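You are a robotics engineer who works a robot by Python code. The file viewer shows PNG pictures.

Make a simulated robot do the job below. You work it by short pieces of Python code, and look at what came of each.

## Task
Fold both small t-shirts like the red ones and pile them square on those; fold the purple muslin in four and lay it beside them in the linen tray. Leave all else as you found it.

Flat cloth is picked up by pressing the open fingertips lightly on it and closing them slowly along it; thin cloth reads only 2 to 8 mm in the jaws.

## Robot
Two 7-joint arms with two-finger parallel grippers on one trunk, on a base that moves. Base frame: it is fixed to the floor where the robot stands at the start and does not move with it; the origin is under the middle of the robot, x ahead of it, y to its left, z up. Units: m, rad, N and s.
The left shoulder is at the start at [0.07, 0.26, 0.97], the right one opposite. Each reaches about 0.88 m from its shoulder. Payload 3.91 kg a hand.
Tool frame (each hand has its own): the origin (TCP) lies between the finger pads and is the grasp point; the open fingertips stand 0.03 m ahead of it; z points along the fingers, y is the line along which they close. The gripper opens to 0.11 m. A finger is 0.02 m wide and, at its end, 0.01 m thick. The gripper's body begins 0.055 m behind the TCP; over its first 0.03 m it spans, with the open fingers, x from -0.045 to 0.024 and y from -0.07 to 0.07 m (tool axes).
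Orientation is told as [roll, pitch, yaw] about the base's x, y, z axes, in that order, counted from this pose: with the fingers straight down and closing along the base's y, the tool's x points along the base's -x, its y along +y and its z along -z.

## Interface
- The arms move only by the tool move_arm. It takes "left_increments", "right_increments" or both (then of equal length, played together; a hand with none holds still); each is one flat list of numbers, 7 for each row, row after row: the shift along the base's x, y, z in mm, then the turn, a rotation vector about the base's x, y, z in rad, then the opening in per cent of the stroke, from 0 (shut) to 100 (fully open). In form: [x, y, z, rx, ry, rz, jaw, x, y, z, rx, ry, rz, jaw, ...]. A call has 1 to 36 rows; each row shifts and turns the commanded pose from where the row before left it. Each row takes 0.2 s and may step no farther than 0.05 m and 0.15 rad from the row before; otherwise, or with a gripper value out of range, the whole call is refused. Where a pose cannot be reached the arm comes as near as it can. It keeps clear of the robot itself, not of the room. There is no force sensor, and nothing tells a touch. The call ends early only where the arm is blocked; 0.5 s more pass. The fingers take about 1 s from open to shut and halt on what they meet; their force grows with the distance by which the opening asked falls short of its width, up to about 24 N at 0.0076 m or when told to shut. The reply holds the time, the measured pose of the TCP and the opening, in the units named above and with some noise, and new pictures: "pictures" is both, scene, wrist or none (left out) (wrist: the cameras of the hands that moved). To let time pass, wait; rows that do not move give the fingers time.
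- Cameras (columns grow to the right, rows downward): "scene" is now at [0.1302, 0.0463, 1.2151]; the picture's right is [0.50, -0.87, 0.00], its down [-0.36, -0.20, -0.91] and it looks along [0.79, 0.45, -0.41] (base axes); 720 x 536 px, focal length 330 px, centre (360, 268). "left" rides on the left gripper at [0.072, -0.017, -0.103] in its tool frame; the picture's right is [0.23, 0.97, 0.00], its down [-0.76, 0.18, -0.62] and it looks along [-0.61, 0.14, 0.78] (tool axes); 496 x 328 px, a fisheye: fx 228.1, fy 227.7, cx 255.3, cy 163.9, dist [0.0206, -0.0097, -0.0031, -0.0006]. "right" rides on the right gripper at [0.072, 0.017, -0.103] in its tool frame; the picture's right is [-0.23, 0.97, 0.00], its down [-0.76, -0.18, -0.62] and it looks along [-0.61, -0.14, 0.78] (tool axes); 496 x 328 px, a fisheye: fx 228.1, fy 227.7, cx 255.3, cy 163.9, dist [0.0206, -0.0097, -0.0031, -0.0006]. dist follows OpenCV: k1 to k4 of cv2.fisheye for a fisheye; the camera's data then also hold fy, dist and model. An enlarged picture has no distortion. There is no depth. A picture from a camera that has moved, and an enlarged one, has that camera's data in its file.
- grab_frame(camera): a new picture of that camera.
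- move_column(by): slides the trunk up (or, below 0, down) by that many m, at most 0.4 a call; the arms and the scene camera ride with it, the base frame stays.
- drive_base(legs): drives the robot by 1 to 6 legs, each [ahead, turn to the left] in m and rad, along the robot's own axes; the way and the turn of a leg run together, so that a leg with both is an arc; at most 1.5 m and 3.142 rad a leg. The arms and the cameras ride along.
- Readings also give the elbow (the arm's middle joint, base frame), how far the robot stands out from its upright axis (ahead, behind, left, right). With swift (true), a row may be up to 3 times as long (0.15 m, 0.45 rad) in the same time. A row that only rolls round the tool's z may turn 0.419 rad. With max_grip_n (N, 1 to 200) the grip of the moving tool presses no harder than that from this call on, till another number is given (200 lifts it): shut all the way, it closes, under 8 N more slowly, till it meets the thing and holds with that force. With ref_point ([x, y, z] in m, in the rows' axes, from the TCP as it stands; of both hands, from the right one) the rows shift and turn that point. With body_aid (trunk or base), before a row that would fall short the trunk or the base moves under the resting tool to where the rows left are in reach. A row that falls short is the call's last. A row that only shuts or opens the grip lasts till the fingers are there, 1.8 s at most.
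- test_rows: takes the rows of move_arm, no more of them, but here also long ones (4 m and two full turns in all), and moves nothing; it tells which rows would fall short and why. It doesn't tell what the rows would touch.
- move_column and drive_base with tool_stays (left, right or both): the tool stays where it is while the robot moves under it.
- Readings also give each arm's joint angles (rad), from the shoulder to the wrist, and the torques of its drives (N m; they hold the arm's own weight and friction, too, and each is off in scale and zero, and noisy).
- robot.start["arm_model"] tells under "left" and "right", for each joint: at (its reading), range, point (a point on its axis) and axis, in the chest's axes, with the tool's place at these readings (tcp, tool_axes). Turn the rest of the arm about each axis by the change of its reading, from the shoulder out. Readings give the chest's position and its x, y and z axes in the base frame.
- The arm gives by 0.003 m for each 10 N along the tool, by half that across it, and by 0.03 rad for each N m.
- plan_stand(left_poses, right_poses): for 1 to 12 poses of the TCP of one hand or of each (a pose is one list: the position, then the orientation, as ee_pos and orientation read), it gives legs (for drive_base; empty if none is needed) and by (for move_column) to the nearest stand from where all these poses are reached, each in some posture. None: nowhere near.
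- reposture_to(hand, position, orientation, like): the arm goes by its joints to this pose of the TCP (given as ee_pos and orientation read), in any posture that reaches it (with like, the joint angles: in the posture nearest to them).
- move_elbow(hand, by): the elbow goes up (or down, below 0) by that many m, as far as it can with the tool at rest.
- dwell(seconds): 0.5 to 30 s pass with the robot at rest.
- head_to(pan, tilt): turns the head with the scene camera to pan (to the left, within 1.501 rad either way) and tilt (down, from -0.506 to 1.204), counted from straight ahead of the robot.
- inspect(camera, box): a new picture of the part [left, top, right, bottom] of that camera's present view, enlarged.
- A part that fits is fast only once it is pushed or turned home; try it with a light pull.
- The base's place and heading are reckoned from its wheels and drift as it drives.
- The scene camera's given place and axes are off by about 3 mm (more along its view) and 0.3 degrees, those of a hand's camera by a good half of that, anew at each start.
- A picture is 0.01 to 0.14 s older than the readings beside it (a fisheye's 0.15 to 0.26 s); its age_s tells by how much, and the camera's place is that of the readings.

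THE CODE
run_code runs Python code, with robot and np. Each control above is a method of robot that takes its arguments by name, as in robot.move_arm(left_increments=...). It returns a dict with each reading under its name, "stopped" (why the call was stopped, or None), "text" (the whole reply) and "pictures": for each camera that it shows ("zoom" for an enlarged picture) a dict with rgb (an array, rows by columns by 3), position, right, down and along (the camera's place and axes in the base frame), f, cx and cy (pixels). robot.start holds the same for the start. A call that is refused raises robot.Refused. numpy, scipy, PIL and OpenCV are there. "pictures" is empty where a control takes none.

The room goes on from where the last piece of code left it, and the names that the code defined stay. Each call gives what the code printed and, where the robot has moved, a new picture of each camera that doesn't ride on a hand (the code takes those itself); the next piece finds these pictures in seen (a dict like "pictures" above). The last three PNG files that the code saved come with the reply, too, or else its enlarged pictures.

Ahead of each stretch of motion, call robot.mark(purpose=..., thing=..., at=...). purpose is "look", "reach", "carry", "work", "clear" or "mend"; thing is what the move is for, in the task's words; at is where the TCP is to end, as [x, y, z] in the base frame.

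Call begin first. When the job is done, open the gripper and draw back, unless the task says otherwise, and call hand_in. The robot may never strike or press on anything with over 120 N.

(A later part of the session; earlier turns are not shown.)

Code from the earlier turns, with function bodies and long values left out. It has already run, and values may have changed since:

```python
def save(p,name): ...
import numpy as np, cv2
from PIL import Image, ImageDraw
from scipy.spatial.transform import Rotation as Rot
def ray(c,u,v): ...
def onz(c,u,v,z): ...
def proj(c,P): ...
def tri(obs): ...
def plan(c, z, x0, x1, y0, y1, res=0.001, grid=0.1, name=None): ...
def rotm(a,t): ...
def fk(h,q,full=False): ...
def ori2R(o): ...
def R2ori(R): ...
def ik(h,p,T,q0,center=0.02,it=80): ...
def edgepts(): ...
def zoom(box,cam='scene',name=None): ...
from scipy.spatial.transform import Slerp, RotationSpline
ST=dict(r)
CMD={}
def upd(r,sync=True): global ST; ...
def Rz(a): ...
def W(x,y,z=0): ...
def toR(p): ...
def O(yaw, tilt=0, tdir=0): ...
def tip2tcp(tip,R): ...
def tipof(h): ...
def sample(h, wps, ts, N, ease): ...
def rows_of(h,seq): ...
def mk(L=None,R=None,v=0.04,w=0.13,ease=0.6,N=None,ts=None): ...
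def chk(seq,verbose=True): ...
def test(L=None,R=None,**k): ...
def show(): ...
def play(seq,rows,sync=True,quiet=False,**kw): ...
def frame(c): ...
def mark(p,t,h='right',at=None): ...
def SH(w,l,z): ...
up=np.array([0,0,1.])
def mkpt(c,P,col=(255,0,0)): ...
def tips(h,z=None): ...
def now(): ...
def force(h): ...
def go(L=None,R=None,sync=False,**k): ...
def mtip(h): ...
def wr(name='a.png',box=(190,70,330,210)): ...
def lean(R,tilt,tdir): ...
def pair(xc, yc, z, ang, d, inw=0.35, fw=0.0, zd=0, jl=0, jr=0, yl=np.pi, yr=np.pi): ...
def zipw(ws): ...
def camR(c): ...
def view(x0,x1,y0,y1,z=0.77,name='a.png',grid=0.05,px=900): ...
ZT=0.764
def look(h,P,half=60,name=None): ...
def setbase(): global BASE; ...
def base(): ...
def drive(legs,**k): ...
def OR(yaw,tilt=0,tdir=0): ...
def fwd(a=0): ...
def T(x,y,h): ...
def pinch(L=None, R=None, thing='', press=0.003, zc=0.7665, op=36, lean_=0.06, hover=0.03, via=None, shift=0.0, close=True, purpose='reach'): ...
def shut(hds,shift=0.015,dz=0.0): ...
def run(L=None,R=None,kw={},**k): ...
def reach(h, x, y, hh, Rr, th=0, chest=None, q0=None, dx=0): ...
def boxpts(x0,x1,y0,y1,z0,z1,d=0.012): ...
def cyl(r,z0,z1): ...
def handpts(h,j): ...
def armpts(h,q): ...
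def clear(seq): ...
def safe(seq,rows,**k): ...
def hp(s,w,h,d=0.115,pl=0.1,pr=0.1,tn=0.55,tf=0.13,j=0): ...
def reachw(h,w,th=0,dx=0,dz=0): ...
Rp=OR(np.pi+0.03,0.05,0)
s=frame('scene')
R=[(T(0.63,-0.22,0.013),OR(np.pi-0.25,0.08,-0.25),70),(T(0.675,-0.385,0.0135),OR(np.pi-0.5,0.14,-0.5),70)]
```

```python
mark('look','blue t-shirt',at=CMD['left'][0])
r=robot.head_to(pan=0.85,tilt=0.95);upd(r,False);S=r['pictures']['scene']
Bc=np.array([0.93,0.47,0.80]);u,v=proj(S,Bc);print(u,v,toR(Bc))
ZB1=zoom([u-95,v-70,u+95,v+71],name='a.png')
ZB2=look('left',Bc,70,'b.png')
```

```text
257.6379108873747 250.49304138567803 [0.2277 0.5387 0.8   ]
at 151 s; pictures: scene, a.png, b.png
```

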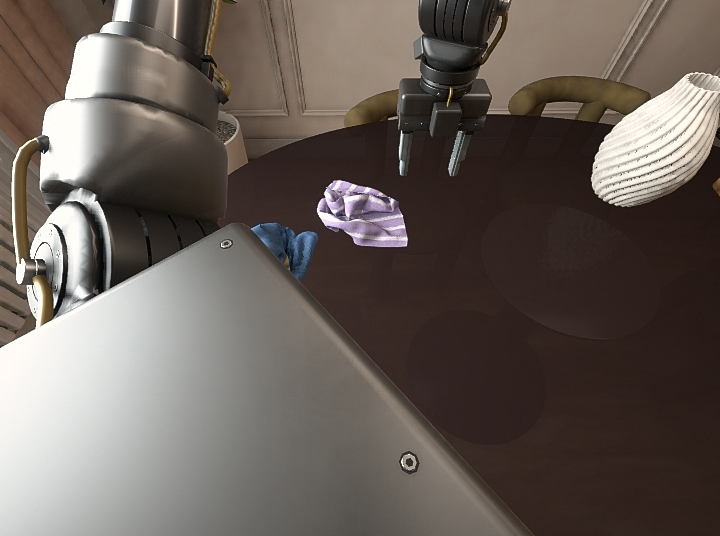

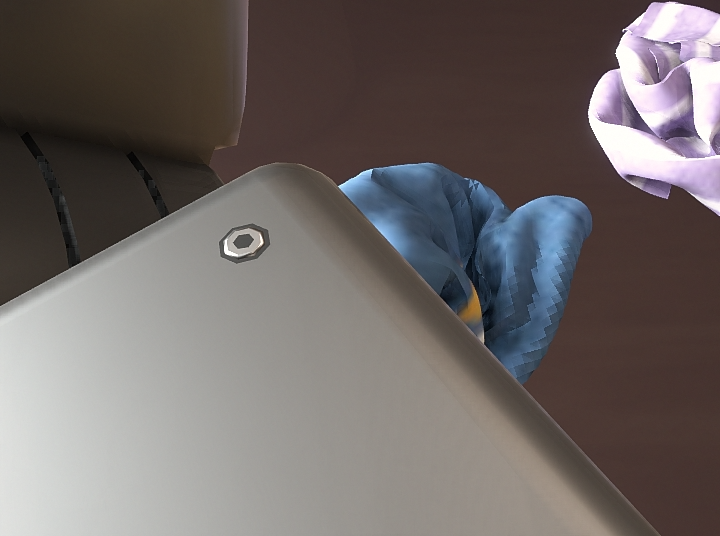

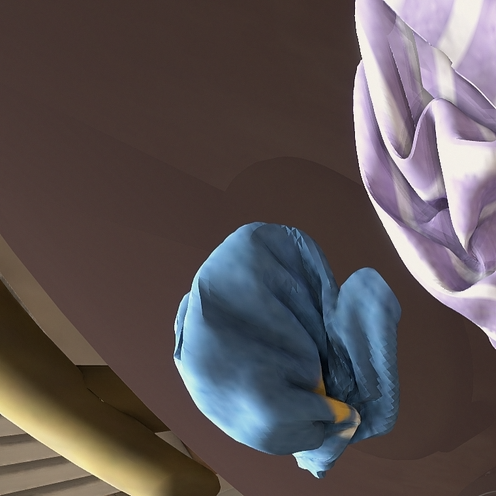

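```python
mark('reach','blue t-shirt',at=[0.9,0.45,1.02])
r=drive([[0,0.75]])
r=robot.head_to(pan=0.1,tilt=0.92);upd(r,False);S=r['pictures']['scene']
u,v=proj(S,Bc);print(u,v,toR(Bc))
ZB1=zoom([u-95,v-70,u+95,v+71],name='a.png')
ZB2=look('left',Bc,70,'b.png')
```

```text
t 153.5 base [0.6525, -0.0414, 0.66] (array([ 0.6494, -0.0436,  1.1598]), np.float64(0.6578418466290257))
273.8260696260229 266.73249496099396 [0.5361 0.2349 0.8   ]
at 155 s; pictures: scene, a.png, b.png
```

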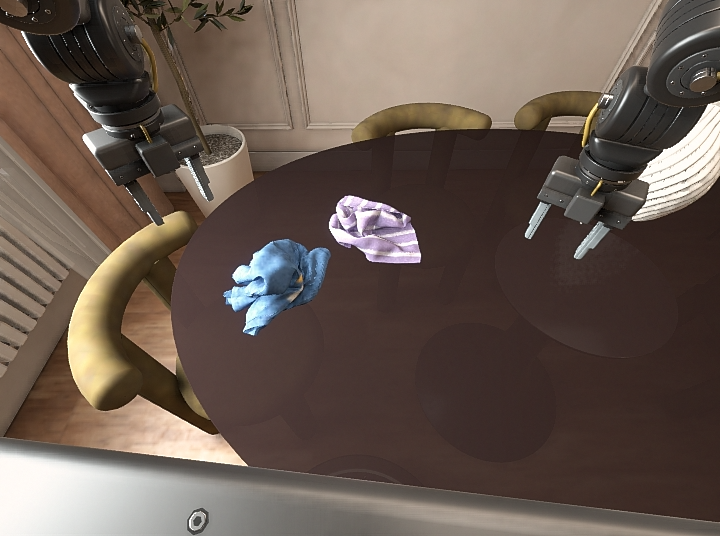

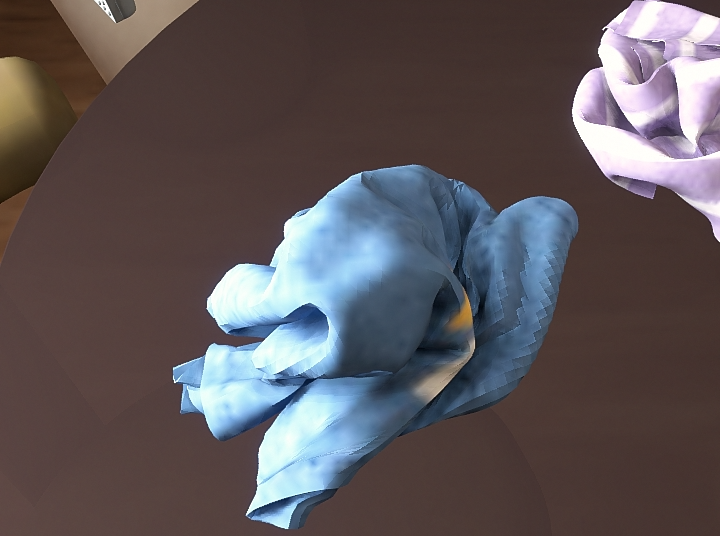

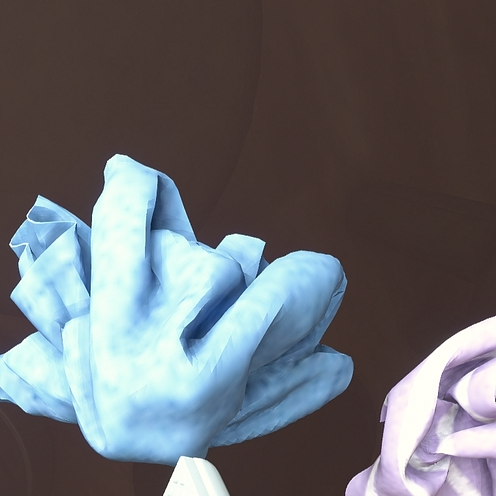

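```python
ZB3=zoom([205,262,315,344],name='a.png')
c=frame('left');
Pn=onz(ZB1,265,505,0.78);Pc=onz(ZB1,190,385,0.78);print(toR(Pn),toR(Pc))
a=look('left',Pn,30);b=look('left',Pc,30);Image.fromarray(np.hstack([a['rgb'],b['rgb']])).save('b.png')
Image.fromarray(np.hstack([c['rgb'],frame('right')['rgb']])).save('c.png')
```

```text
[0.3957 0.2539 0.78  ] [0.4625 0.317  0.78  ]
at 155 s; pictures: a.png, b.png, c.png
```

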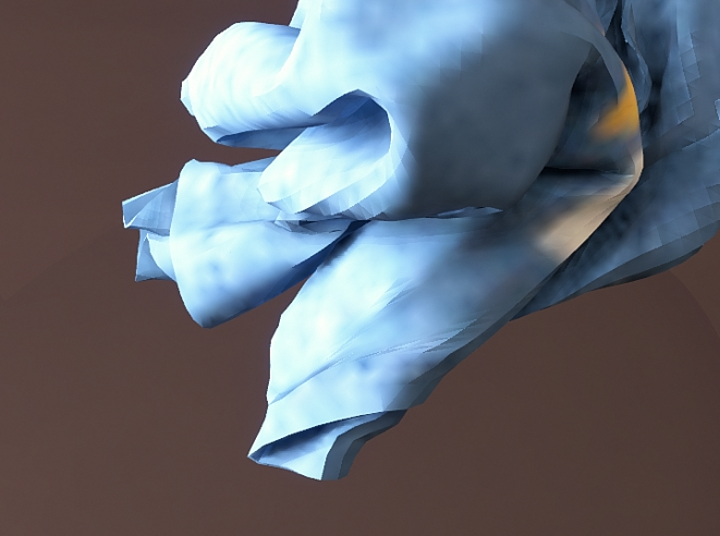

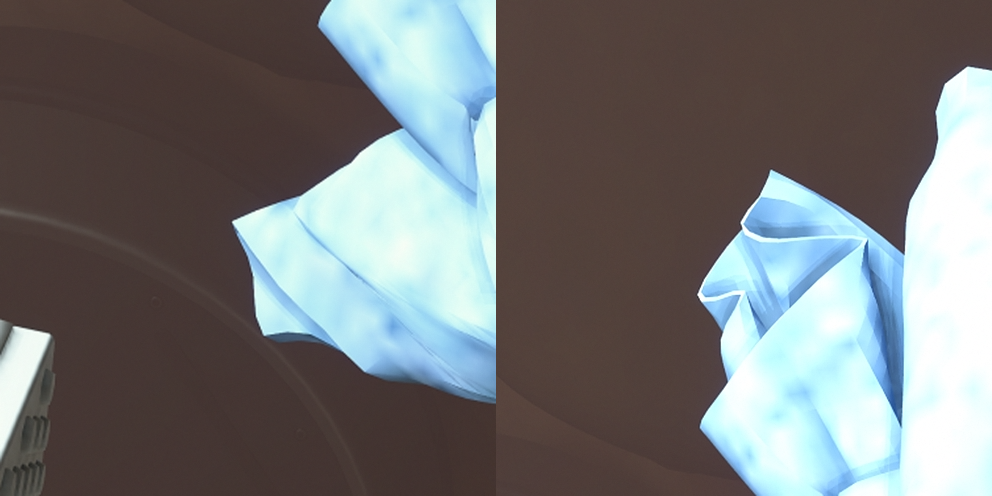

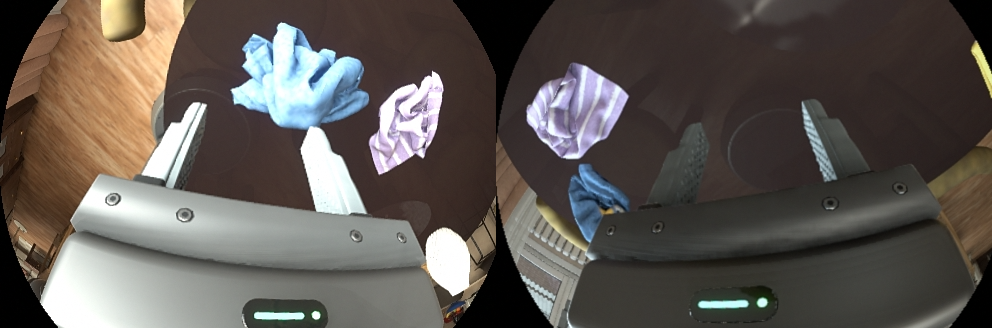

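```python
def triR(obs): p,e=tri(obs);return toR(p),e
for n,p1,p2 in(('neck',(248,456),(233,222)),('rib',(268,404),(297,200)),('backneck',(326,478),(263,333))):
    print(n,*triR([(ZB3,*p1),(a,*p2)]))
plan(camR(ZB3),0.775,0.35,0.55,0.15,0.38,0.0003,0.02,'a.png');plan(camR(a),0.775,0.35,0.55,0.15,0.38,0.0003,0.02,'b.png');
```

```text
neck [0.3929 0.2648 0.7725] [0.0006, 0.0006]
rib [0.4092 0.2628 0.7754] [0.0007, 0.0007]
backneck [0.3861 0.2387 0.7758] [0.0003, 0.0003]
at 155 s; pictures: a.png, b.png
```

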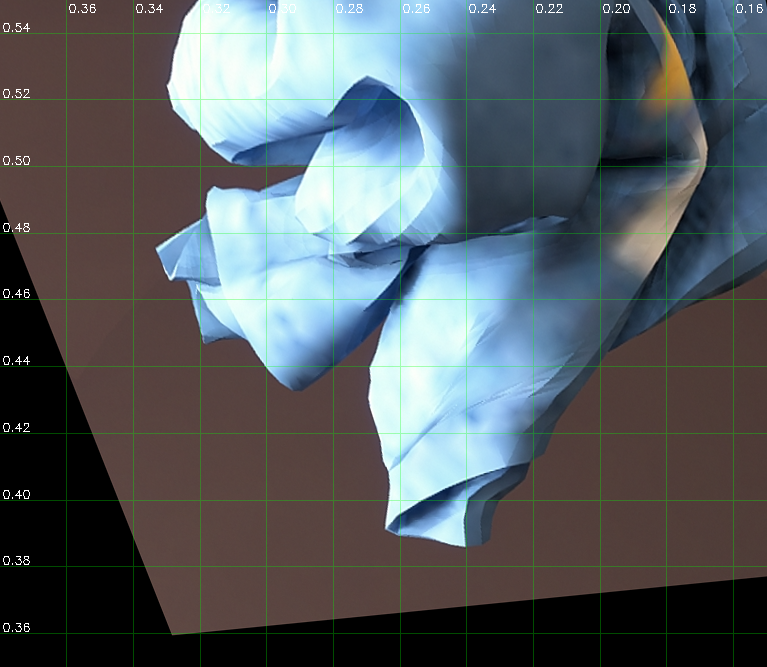

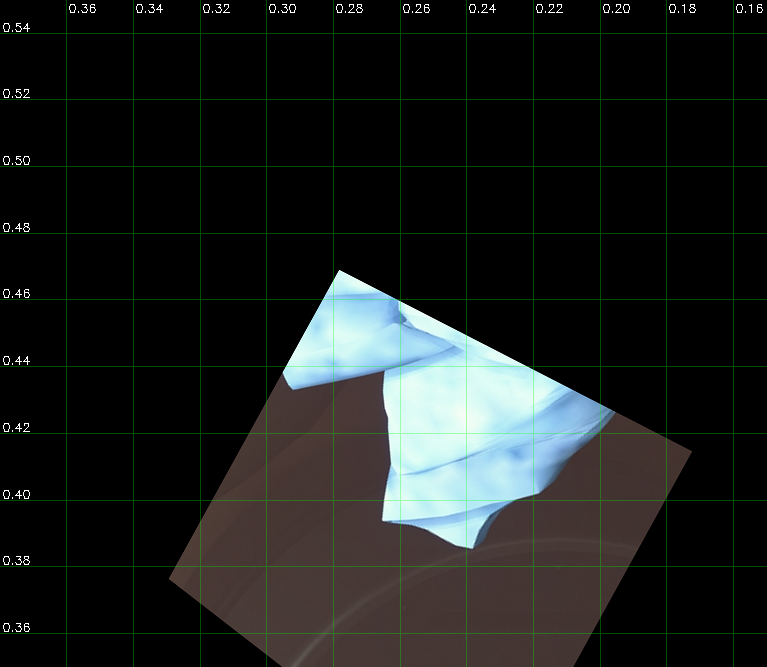

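```python
Rg=lean(OR(np.pi),0.05,-np.pi/2+base()[1])
mark('reach','blue t-shirt',at=T(0.418,0.256,0.03))
run(L=[(T(0.412,0.256,0.09),Rg,38),(T(0.418,0.256,0.0015),Rg,38)],ease=0.8,v=0.035);show()
zoom((150,40,370,260),'left','a.png');
```

```text
left rows 12 max err 0.0000 0.000 min margin 0.23 at 5 q end [ 1.62  0.69 -2.06  2.12 -1.1  -0.19 -0.21]
hand gap 0.392 arm gap 0.390 lowest body z 0.847
t 157.8 err mm {'left': [0.8, -0.0, 3.2]}
left tip [0.8247 0.4145 0.7687] robot [0.4188 0.2553] ori [0.056, 0.008, -2.483] grip 0.0422 q [ 1.69  0.66 -2.17  2.12 -1.   -0.18 -0.2 ]
right tip [1.2101 0.0493 0.9639] robot [ 0.5005 -0.2693] ori [0.0, 0.002, -2.982] grip 0.0658 q [ 2.1   0.61 -2.06  1.92 -1.26  0.34  0.18]
at 158 s; pictures: scene, a.png
```

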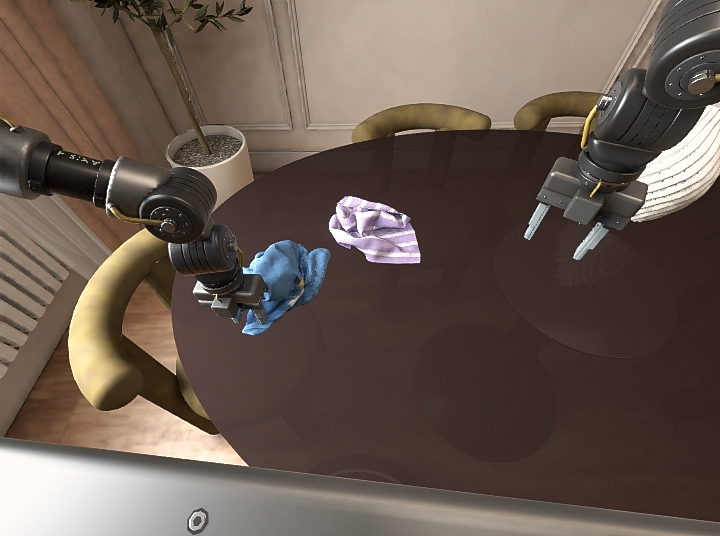

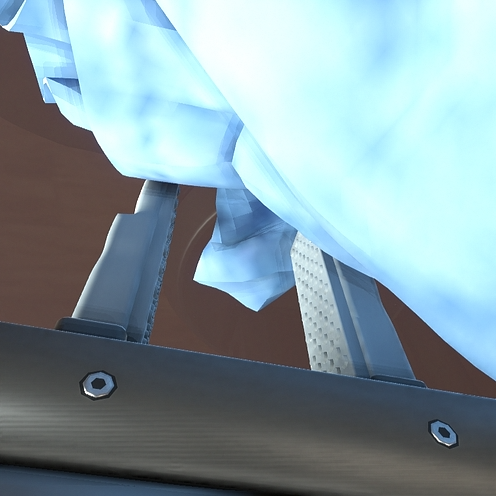

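```python
shut({'left':-np.pi/2},0.014,0.0025)
assert ST['left_grip_width']>0.0022
mark('work','blue t-shirt',at=T(0.44,0.2,0.15))
run(L=[(T(0.42,0.24,0.06),OR(np.pi),0),(T(0.44,0.22,0.16),OR(np.pi+0.3),0)],v=0.03);show()
zoom((100,0,420,320),'left','a.png');zoom((170,170,370,350),name='b.png');
```

```text
t 159.9 err mm {'left': [0.7, -0.3, 2.3]}
left tip [0.8331 0.4031 0.7705] robot [0.4185 0.2412] ori [0.056, 0.003, -2.488] grip 0.0036 q [ 1.68  0.63 -2.16  2.13 -1.02 -0.18 -0.16]
right tip [1.2109 0.0498 0.9635] robot [ 0.5014 -0.2694] ori [0.001, 0.002, -2.982] grip 0.0658 q [ 2.1   0.61 -2.06  1.92 -1.26  0.34  0.18]
left rows 6 max err 0.0000 0.000 min margin 0.30 at 3 q end [ 2.07  0.54 -2.09  2.18 -1.13  0.21  0.31]
hand gap 0.341 arm gap 0.362 lowest body z 0.869
t 161.7 err mm {'left': [1.3, -0.1, -0.6]}
left tip [0.8645 0.3994 0.9234] robot [0.4411 0.2191] ori [0.001, 0.002, -2.185] grip 0.0034 q [ 2.02  0.56 -2.01  2.17 -1.2   0.21  0.3 ]
right tip [1.211  0.05   0.9633] robot [ 0.5016 -0.2693] ori [0.001, 0.002, -2.982] grip 0.0658 q [ 2.1   0.61 -2.06  1.92 -1.27  0.35  0.18]
at 162 s; pictures: scene, a.png, b.png
```

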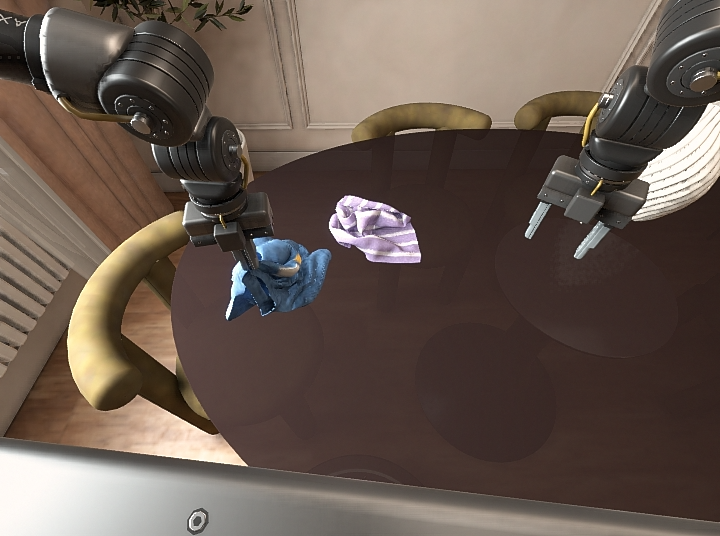

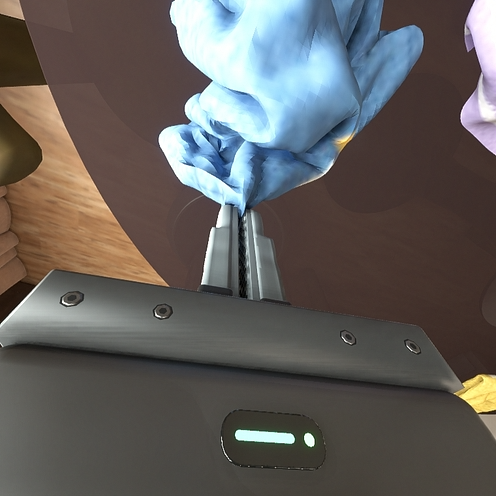

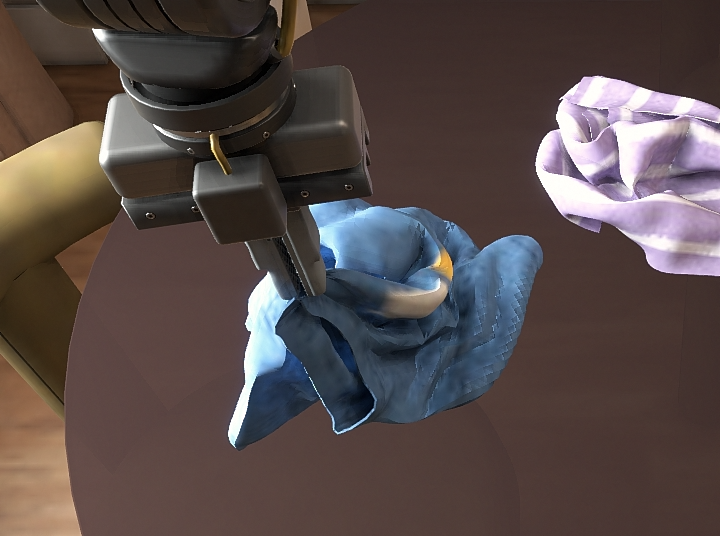

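```python
L=[(T(0.50,0.2,0.36),OR(-2.2,0.25,-np.pi/2),0),(T(0.50,0.14,0.55),OR(-np.pi/2,0.7,-np.pi/2),0)]
mark('work','blue t-shirt',at=L[-1][0])
run(L=L,v=0.04);show()
r=robot.head_to(pan=0.15,tilt=0.6);upd(r,False)
```

```text
left rows 13 max err 0.0000 0.000 min margin 0.32 at 0 q end [ 2.5   0.58 -1.88  1.44 -1.04  1.12  1.38]
hand gap 0.338 arm gap 0.343 lowest body z 1.026
t 165.4 err mm {'left': [-1.8, -2.0, 1.4]}
left tip [0.9576 0.3709 1.3153] robot [0.4974 0.1396] ori [0.0, -0.699, -0.911] grip 0.0033 q [ 2.44  0.57 -1.74  1.4  -1.22  1.08  1.28]
right tip [1.2109 0.05   0.9634] robot [ 0.5015 -0.2692] ori [0.001, 0.002, -2.982] grip 0.0658 q [ 2.1   0.61 -2.06  1.92 -1.27  0.35  0.18]
at 168 s; pictures: scene
```

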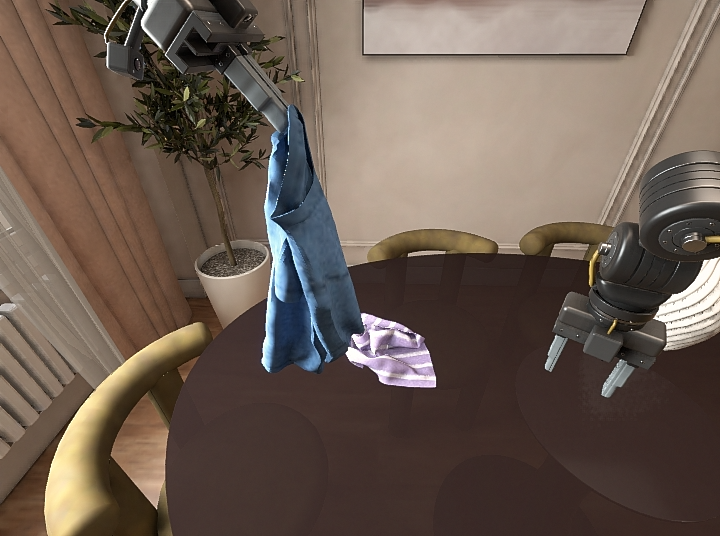

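```python
mark('carry','blue t-shirt',at=[1.15,0.09,1.34])
r=drive([[0,-0.68]]);r=robot.dwell(seconds=1.0);upd(r,False)
ZH=zoom([190,85,420,385],name='a.png')
ZH2=zoom([230,150,350,300],name='b.png')
Pq=T(0.47,0.15,0.42);zr=look('left',Pq,70,'c.png')
```

```text
t 170.8 base [0.6483, -0.0458, -0.026] (array([ 0.6495, -0.0444,  1.1596]), np.float64(-0.027004238316256108))
at 175 s; pictures: scene, a.png, b.png, c.png
```

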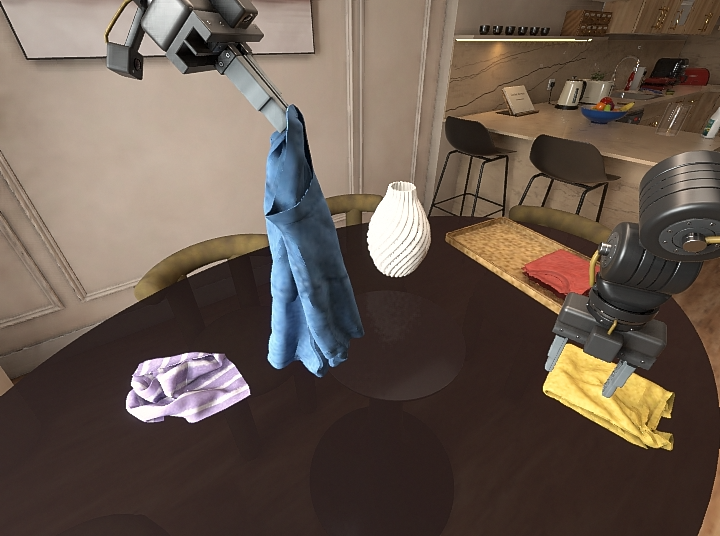

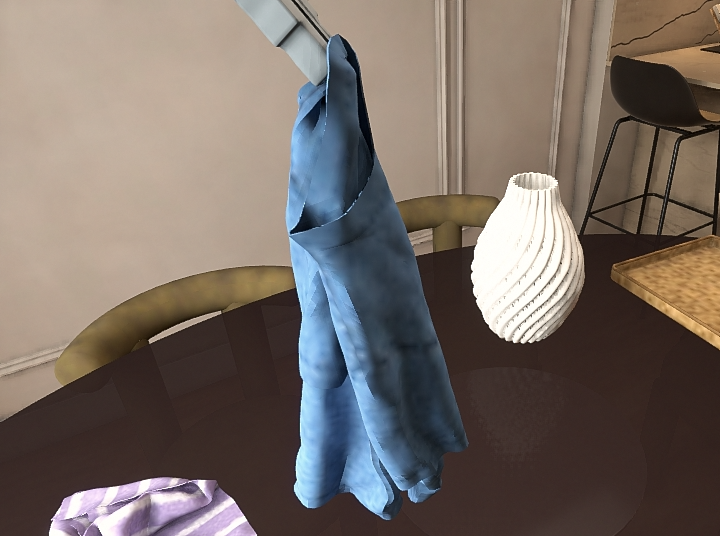

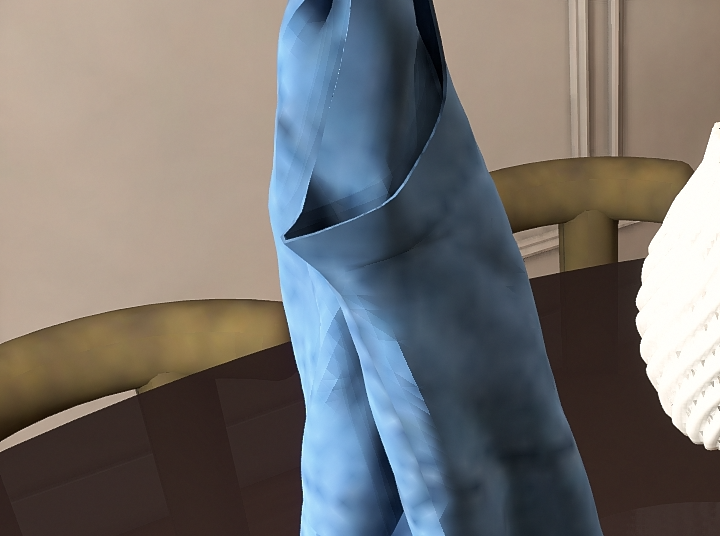

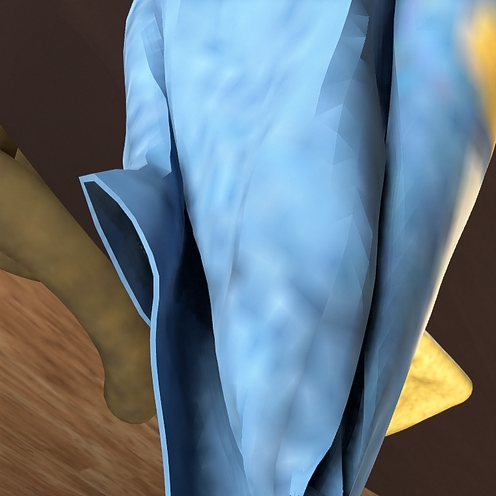

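```python
print('neck2',*triR([(ZH2,283,238),(zr,80,178)]))
def epi(c1,u,v,c2,name,ds=np.arange(0.30,0.55,0.02)):
    o,d=ray(c1,u,v);im=c2['rgb'].copy()
    for t in ds:
        a,b=proj(c2,o+d*t);cv2.circle(im,(int(a),int(b)),2,(255,0,0),-1);cv2.putText(im,'%d'%round(t*100),(int(a)+3,int(b)),0,.35,(255,255,0),1)
    if name: Image.fromarray(im).save(name)
    return im
Image.fromarray(np.hstack([epi(ZH2,343,298,zr,None),epi(ZH2,395,197,zr,None)])).save('a.png')
Image.fromarray(np.hstack([frame('left')['rgb'],frame('right')['rgb']])).save('b.png')
```

```text
neck2 [0.4385 0.158  1.2363] [0.0007, 0.0007]
at 175 s; pictures: a.png, b.png
```

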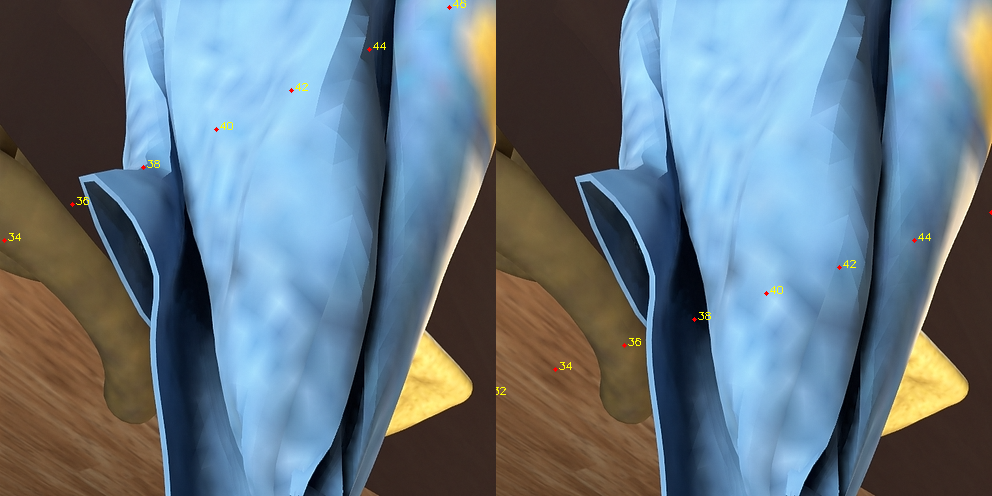

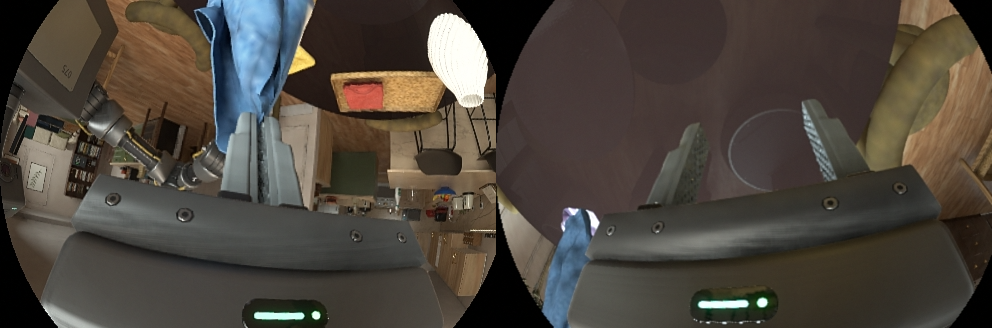

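```python
def Rdir(zd,xd):
    z=np.array(zd,float);z/=np.linalg.norm(z);x=np.array(xd,float);x-=z*(x@z);x/=np.linalg.norm(x);return np.stack([x,np.cross(z,x),z],1)
RL0=CMD['left'][1]
for rot in(1.0,1.3,1.6,1.9):
    for P in((0.55,0.0),(0.55,0.1),(0.6,-0.03)):
        w=(T(*P,0.55),Rz(rot)@RL0,0)
        off=Rz(rot)@np.array([-0.048,0.003,-0.098]);hd=-0.96+rot
        Pr=T(P[0]+off[0],P[1]+off[1],0.55+off[2]);Rr=Rdir(fwd(hd),[0,0,-1])
        print(rot,P,reachw('left',w),reachw('right',(Pr+0.02*fwd(hd),Rr)),reachw('right',(Pr-0.06*fwd(hd),Rr)))
```

```text
1.0 (0.55, 0.0) 0.32 e1.53     -          -     
1.0 (0.55, 0.1) 0.31 e1.66     -          -     
1.0 (0.6, -0.03) 0.33 e1.26     -          -     
1.3 (0.55, 0.0) 0.18 e1.49     -          -     
1.3 (0.55, 0.1) 0.25 e1.67     -          -     
1.3 (0.6, -0.03) 0.25 e1.21 0.01 e2.27     -     
1.6 (0.55, 0.0)     -      0.19 e2.33     -     
1.6 (0.55, 0.1) 0.00 e1.61 0.33 e2.18 0.06 e2.45
1.6 (0.6, -0.03) 0.14 e1.05 0.33 e2.18 0.10 e2.42
1.9 (0.55, 0.0)     -      0.35 e2.16 0.18 e2.34
1.9 (0.55, 0.1)     -      0.45 e2.07 0.22 e2.30
1.9 (0.6, -0.03)     -      0.52 e1.99 0.36 e2.16
at 175 s; pictures: none, as the robot has not moved
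```

```python
for rot in(1.3,1.5,1.7):
    for P in((0.62,0.05),(0.66,0.05),(0.62,0.15),(0.68,0.15),(0.62,-0.03)):
        w=(T(*P,0.53),Rz(rot)@RL0,0)
        off=Rz(rot)@np.array([-0.048,0.003,-0.098]);hd=-0.96+rot+0.1
        Pr=T(P[0]+off[0],P[1]+off[1],0.53+off[2]);Rr=Rdir(fwd(hd),[0,0,-1])
        print(rot,P,reachw('left',w),reachw('right',(Pr+0.02*fwd(hd),Rr)),reachw('right',(Pr-0.06*fwd(hd),Rr)))
```

```text
1.3 (0.62, 0.05) 0.27 e1.39 0.41 e2.10     -     
1.3 (0.66, 0.05) 0.28 e1.19 0.54 e1.97 0.26 e2.26
1.3 (0.62, 0.15) 0.27 e1.52 0.54 e1.90     -     
1.3 (0.68, 0.15) 0.29 e1.23 0.55 e1.71 0.51 e2.01
1.3 (0.62, -0.03) 0.26 e1.19 0.30 e2.21 0.03 e2.48
1.5 (0.62, 0.05) 0.20 e1.34 0.45 e2.06 0.18 e2.33
1.5 (0.66, 0.05) 0.22 e1.13 0.59 e1.92 0.32 e2.20
1.5 (0.62, 0.15) 0.23 e1.50 0.62 e1.89 0.33 e2.18
1.5 (0.68, 0.15) 0.24 e1.21 0.62 e1.68 0.52 e2.00
1.5 (0.62, -0.03) 0.20 e1.10 0.38 e2.14 0.14 e2.37
1.7 (0.62, 0.05) 0.06 e1.25 0.55 e1.96 0.31 e2.20
1.7 (0.66, 0.05) 0.16 e1.02 0.70 e1.81 0.46 e2.06
1.7 (0.62, 0.15) 0.11 e1.45 0.69 e1.82 0.41 e2.10
1.7 (0.68, 0.15) 0.18 e1.15 0.66 e1.59 0.62 e1.89
1.7 (0.62, -0.03) 0.10 e0.95 0.50 e2.02 0.30 e2.21
at 175 s; pictures: none, as the robot has not moved
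```

```python
rot=1.5;P=(0.64,0.06);off=Rz(rot)@np.array([-0.048,0.003,-0.098]);hd=0.66
Pr=T(P[0]+off[0],P[1]+off[1],0.53+off[2]);Rr=Rdir(fwd(hd),[0,0,-1])
L=[(T(0.58,0.11,0.54),Rz(rot/2)@RL0,0),(T(*P,0.53),Rz(rot)@RL0,0)]
Rmid=Slerp([0,1],Rot.from_matrix([CMD['right'][1],Rr]))(0.5).as_matrix()
R=[(T(0.55,-0.22,0.30),Rmid,45),(Pr-0.10*fwd(hd)+0.02*fwd(hd-np.pi/2),Rr,35)]
seq,rows=mk(L,R,w=0.11,ease=0.8);chk(seq);clear(seq);print(robot.test_rows(**{h+'_increments':a.ravel().tolist() for h,a in rows.items()})['text'])
```

```text
left rows 23 max err 0.0000 0.000 min margin 0.22 at 22 q end [ 2.51  0.06 -1.96  1.26 -1.24  0.36  2.74]
right rows 23 max err 0.0000 0.000 min margin 0.17 at 22 q end [ 1.51  0.76 -1.23  2.34 -0.45 -0.88  1.84]
hand gap 0.138 arm gap 0.218 lowest body z 1.050
every row is in reach
at 175 s; pictures: scene
```

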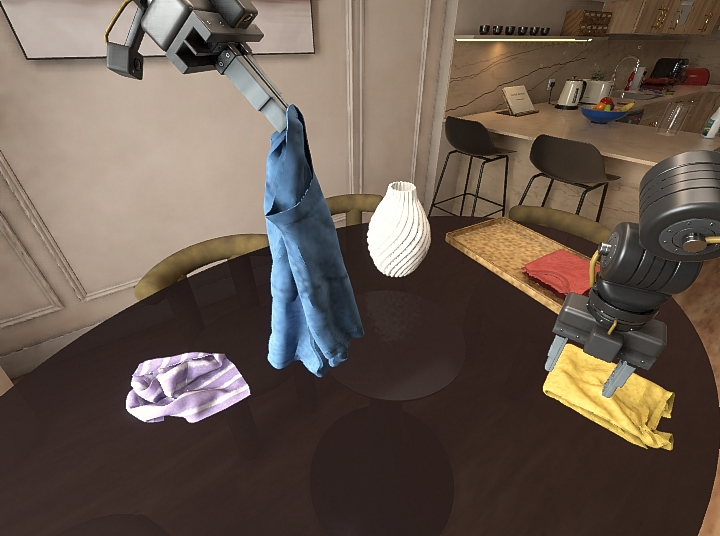

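```python
mark('reach','blue t-shirt',at=Pr)
play(seq,rows,sync=False);r=robot.dwell(seconds=1.5);upd(r,False);show()
ZH2=look('scene',Pr,60,'a.png');zr=look('right',Pr,60,'b.png');zl=look('left',Pr,50,'c.png')
```

```text
t 180.1 err mm {'left': [-0.5, 2.7, 0.6], 'right': [-2.6, -1.1, -0.8]}
left tip [1.2906 0.0012 1.2944] robot [0.6396 0.0629] ori [0.002, -0.696, -0.098] grip 0.0034 q [ 2.49  0.07 -1.92  1.26 -1.28  0.33  2.72]
right tip [ 1.2121 -0.1255  1.1952] robot [ 0.5646 -0.0659] ori [2.683, -1.568, -2.053] grip 0.0391 q [ 1.69  0.79 -1.51  2.35 -0.24 -0.89  1.82]
at 182 s; pictures: scene, a.png, b.png, c.png
```

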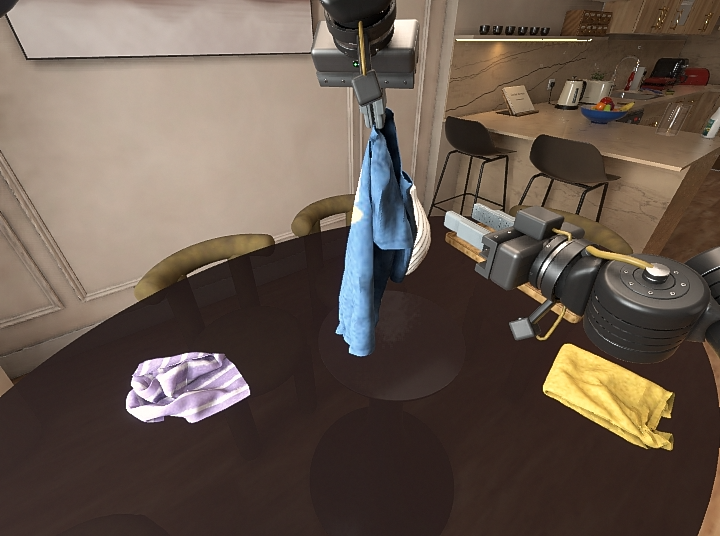

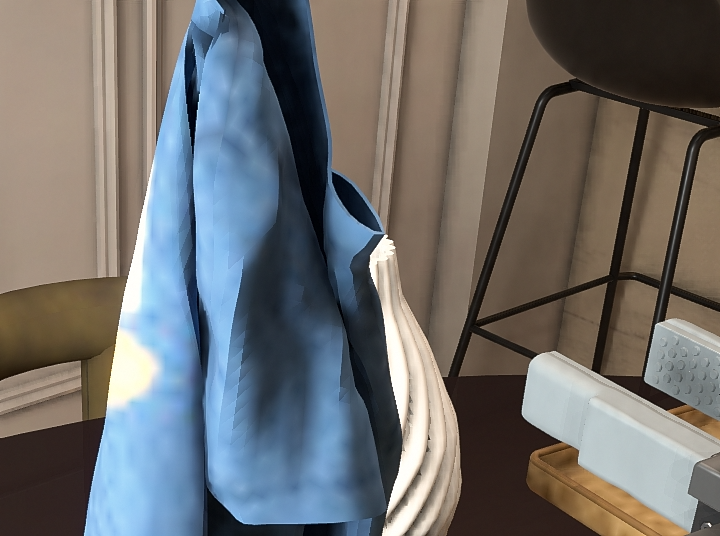

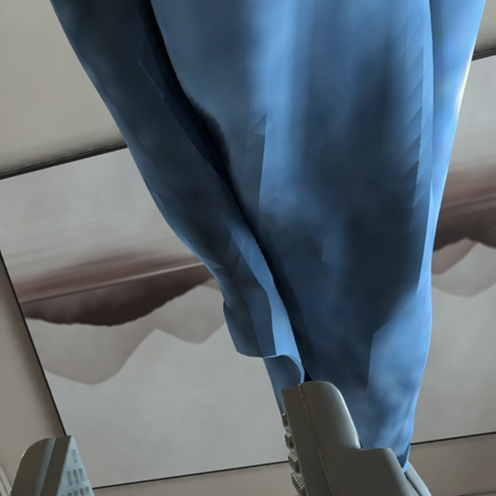

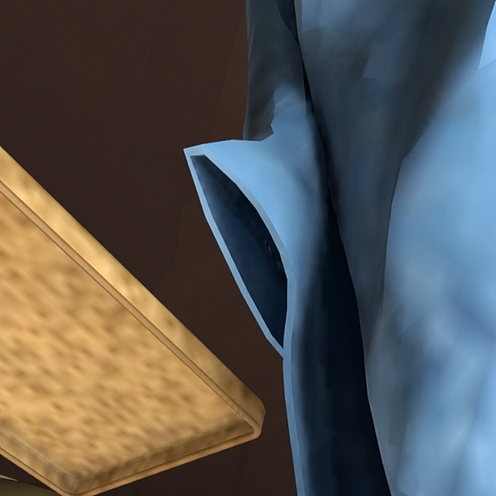

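```python
Pn,e=tri([(ZH2,383,234),(zl,185,150)]);print(toR(Pn),e,proj(zr,Pn))
Pb,e=tri([(ZH2,369,270),(zl,262,140)]);print(toR(Pb),e,proj(zr,Pb))
print('collar back',*triR([(ZH2,330,208),(zl,283,255)]))
Image.fromarray(np.hstack([epi(ZH2,369,270,zr,None,np.arange(0.5,0.62,0.01)),epi(ZH2,381,320,zr,None,np.arange(0.5,0.62,0.01))])).save('a.png')
print(np.linalg.norm(Pb-ZH2['position']))
```

```text
[0.6132 0.006  1.2173] [0.0003, 0.0003] [280.8574 371.9748]
[0.6254 0.0111 1.199 ] [0.0016, 0.0016] [256.221  299.9852]
collar back [0.6223 0.0228 1.2226] [0.0018, 0.0018]
0.5240906818948208
at 182 s; pictures: a.png
```

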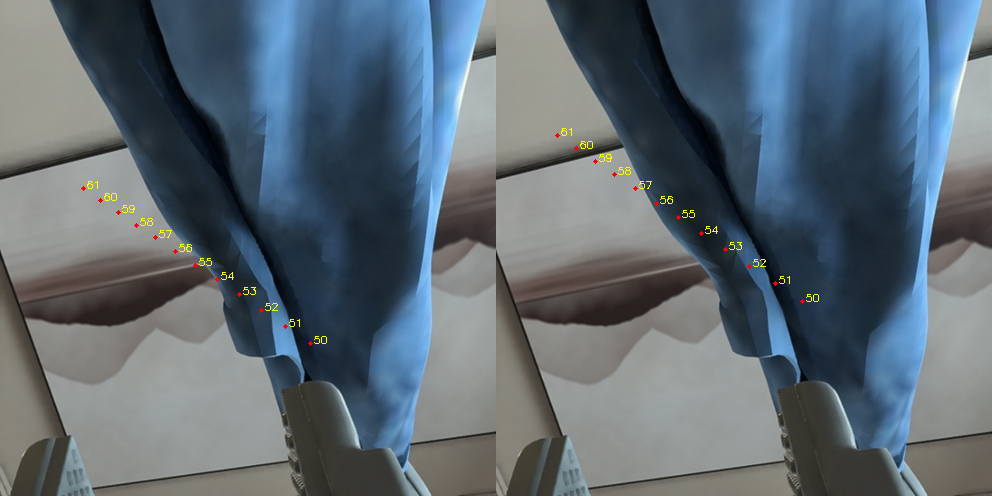

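```python
hd=0.85;Rr=Rdir(fwd(hd),[0,0,-1]);Ps=W(0.623,0.010,1.197);side=fwd(hd+np.pi/2)
mark('reach','blue t-shirt',at=Ps)
run(R=[(Ps-0.05*fwd(hd)-0.012*side,Rr,30),(Ps-0.008*fwd(hd)-0.011*side,Rr,30)],v=0.025,ease=0.8)
r=robot.dwell(seconds=0.5);upd(r,False);show()
ZH2=look('scene',Ps,40,'a.png');zr=look('right',Ps,50,'b.png');zl=look('left',Ps,40,'c.png')
```

```text
right rows 4 max err 0.0000 0.000 min margin 0.24 at 0 q end [ 1.54  0.64 -1.36  2.02 -0.22 -0.52  1.64]
hand gap 0.092 arm gap 0.180 lowest body z 1.091
t 183.2 err mm {'right': [-2.0, -0.7, -1.4]}
left tip [1.2907 0.0012 1.2942] robot [0.6397 0.0629] ori [0.002, -0.696, -0.098] grip 0.0034 q [ 2.49  0.07 -1.92  1.26 -1.28  0.33  2.72]
right tip [ 1.2739 -0.0647  1.1957] robot [ 0.6247 -0.0035] ori [-0.514, -1.571, 1.332] grip 0.0333 q [ 1.63  0.65 -1.49  2.02 -0.13 -0.52  1.67]
at 184 s; pictures: scene, a.png, b.png, c.png
```

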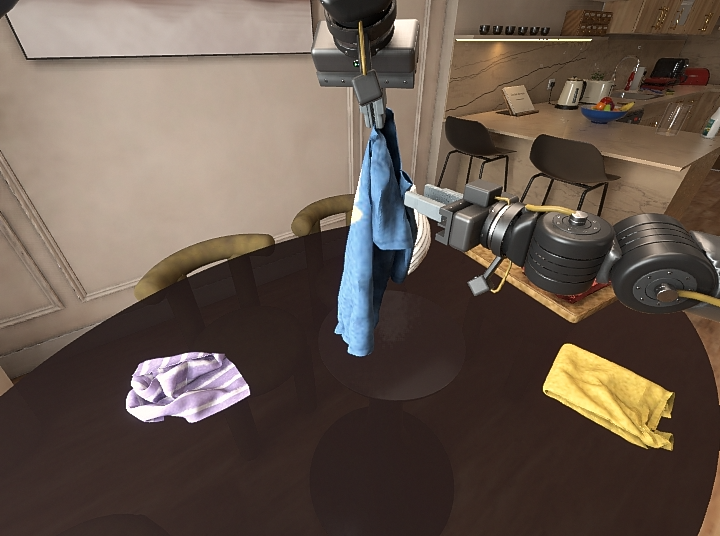

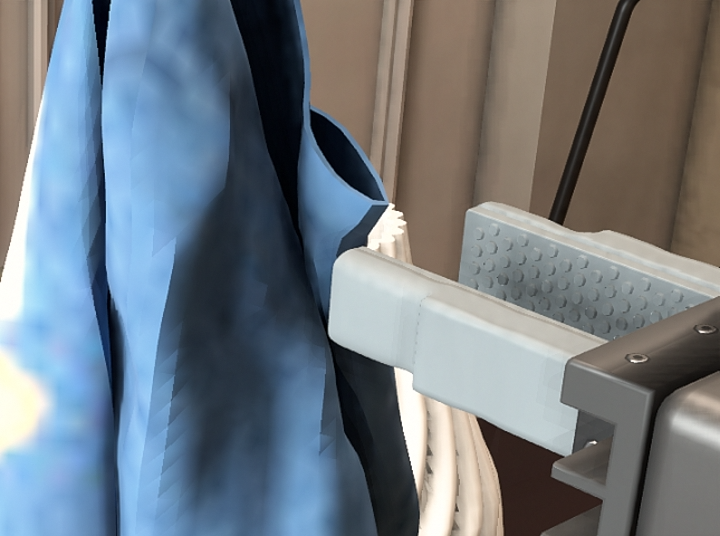

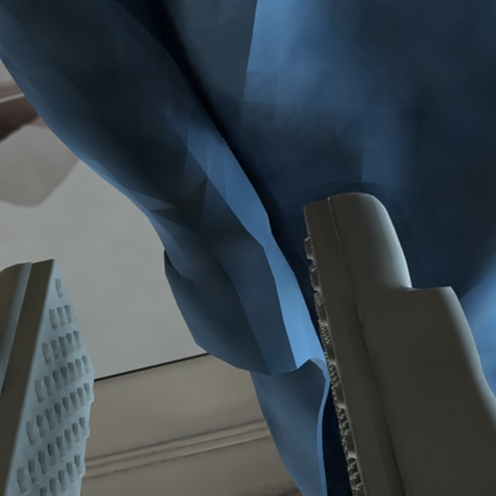

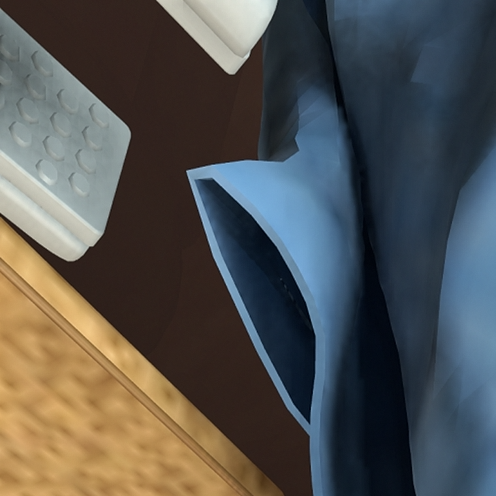

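```python
run(R=[(Ps+0.024*fwd(hd)-0.011*side,Rr,30)],v=0.012,ease=0.5)
zr=look('right',Ps,50,'b.png')
t=tipof('right')+0.007*side
go(R=[(t,Rr,0),(t+0.0003*up,Rr,0)],ts=[0,3,5],ease=0);show()
ZH2=look('scene',Ps,40,'a.png');zl=look('left',Ps,40,'c.png')
```

```text
right rows 3 max err 0.0000 0.000 min margin 0.52 at 0 q end [ 1.56  0.57 -1.39  1.92 -0.19 -0.5   1.62]
hand gap 0.081 arm gap 0.156 lowest body z 1.092
t 185.4 err mm {'right': [0.8, 2.5, -0.8]}
t 192.9 err mm {'right': [-0.4, -0.1, -1.6]}
left tip [1.2907 0.0011 1.2942] robot [0.6398 0.0628] ori [0.002, -0.696, -0.098] grip 0.0034 q [ 2.49  0.07 -1.92  1.26 -1.28  0.33  2.72]
right tip [ 1.2915 -0.0365  1.1957] robot [0.6415 0.0252] ori [0.796, -1.571, 0.024] grip 0.0034 q [ 1.63  0.56 -1.51  1.94 -0.12 -0.52  1.66]
at 193 s; pictures: scene, b.png, a.png, c.png
```

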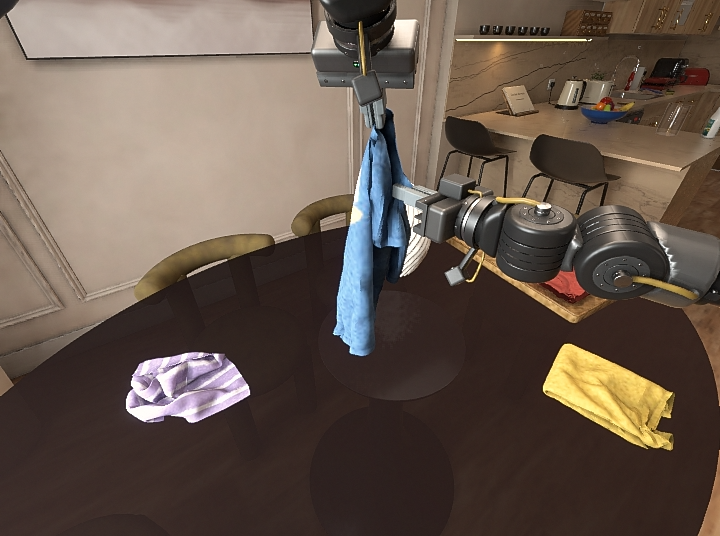

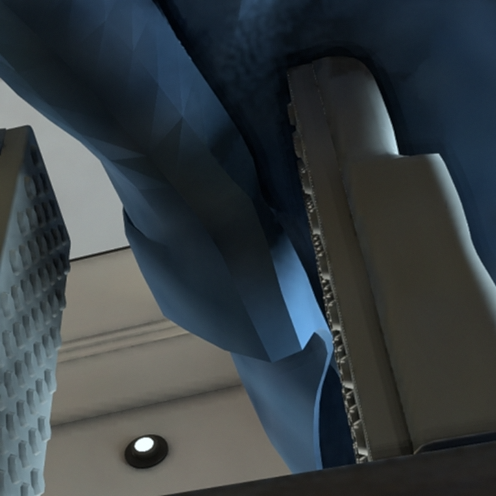

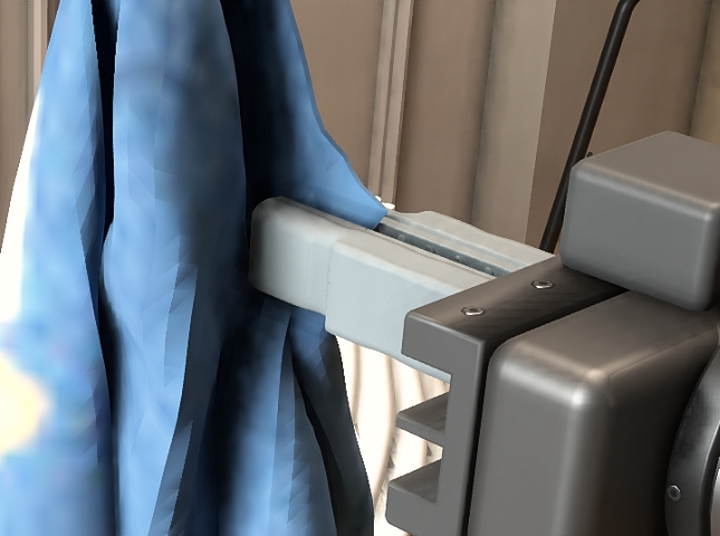

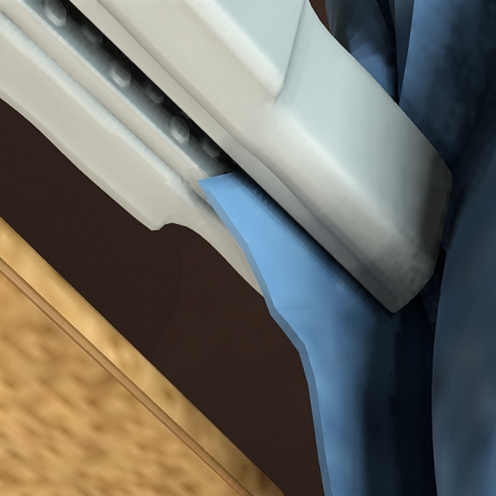

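```python
Lf=(T(0.54,0.073,0.52),OR(-np.pi/2,0.5,-np.pi/2),0);Rf=(T(0.54,-0.073,0.52),OR(np.pi/2,0.5,np.pi/2),0)
def sl(A,B,t): return Slerp([0,1],Rot.from_matrix([A,B]))(t).as_matrix()
Lm=(T(0.60,0.075,0.53),sl(CMD['left'][1],Lf[1],0.5),0);Rm=(T(0.585,-0.03,0.465),sl(CMD['right'][1],Rf[1],0.45),0)
mark('work','blue t-shirt',at=Rf[0])
run(L=[Lm,Lf],R=[Rm,Rf],w=0.12);r=robot.dwell(seconds=1.0);upd(r,False);show()
zoom([260,80,520,400],name='a.png');wr('b.png',box=(100,0,420,320))
```

```text
left rows 14 max err 0.0000 0.000 min margin 0.23 at 0 q end [ 2.51  0.26 -2.06  1.25 -1.    1.17  1.35]
right rows 14 max err 0.0000 0.000 min margin 0.42 at 11 q end [ 2.5   0.26 -2.05  1.24 -1.03  1.17  1.33]
hand gap 0.082 arm gap 0.156 lowest body z 1.098
t 196.2 err mm {'left': [-0.7, 1.0, -1.5], 'right': [0.0, 1.9, 1.7]}
left tip [1.1916 0.0147 1.283 ] robot [0.5403 0.0737] ori [0.005, -0.508, -1.603] grip 0.0031 q [ 2.51  0.27 -2.06  1.26 -0.98  1.16  1.37]
right tip [ 1.1878 -0.1295  1.286 ] robot [ 0.5403 -0.0706] ori [0.005, -0.508, 1.543] grip 0.0034 q [ 2.47  0.25 -1.99  1.18 -1.16  1.15  1.24]
at 198 s; pictures: scene, a.png, b.png
```

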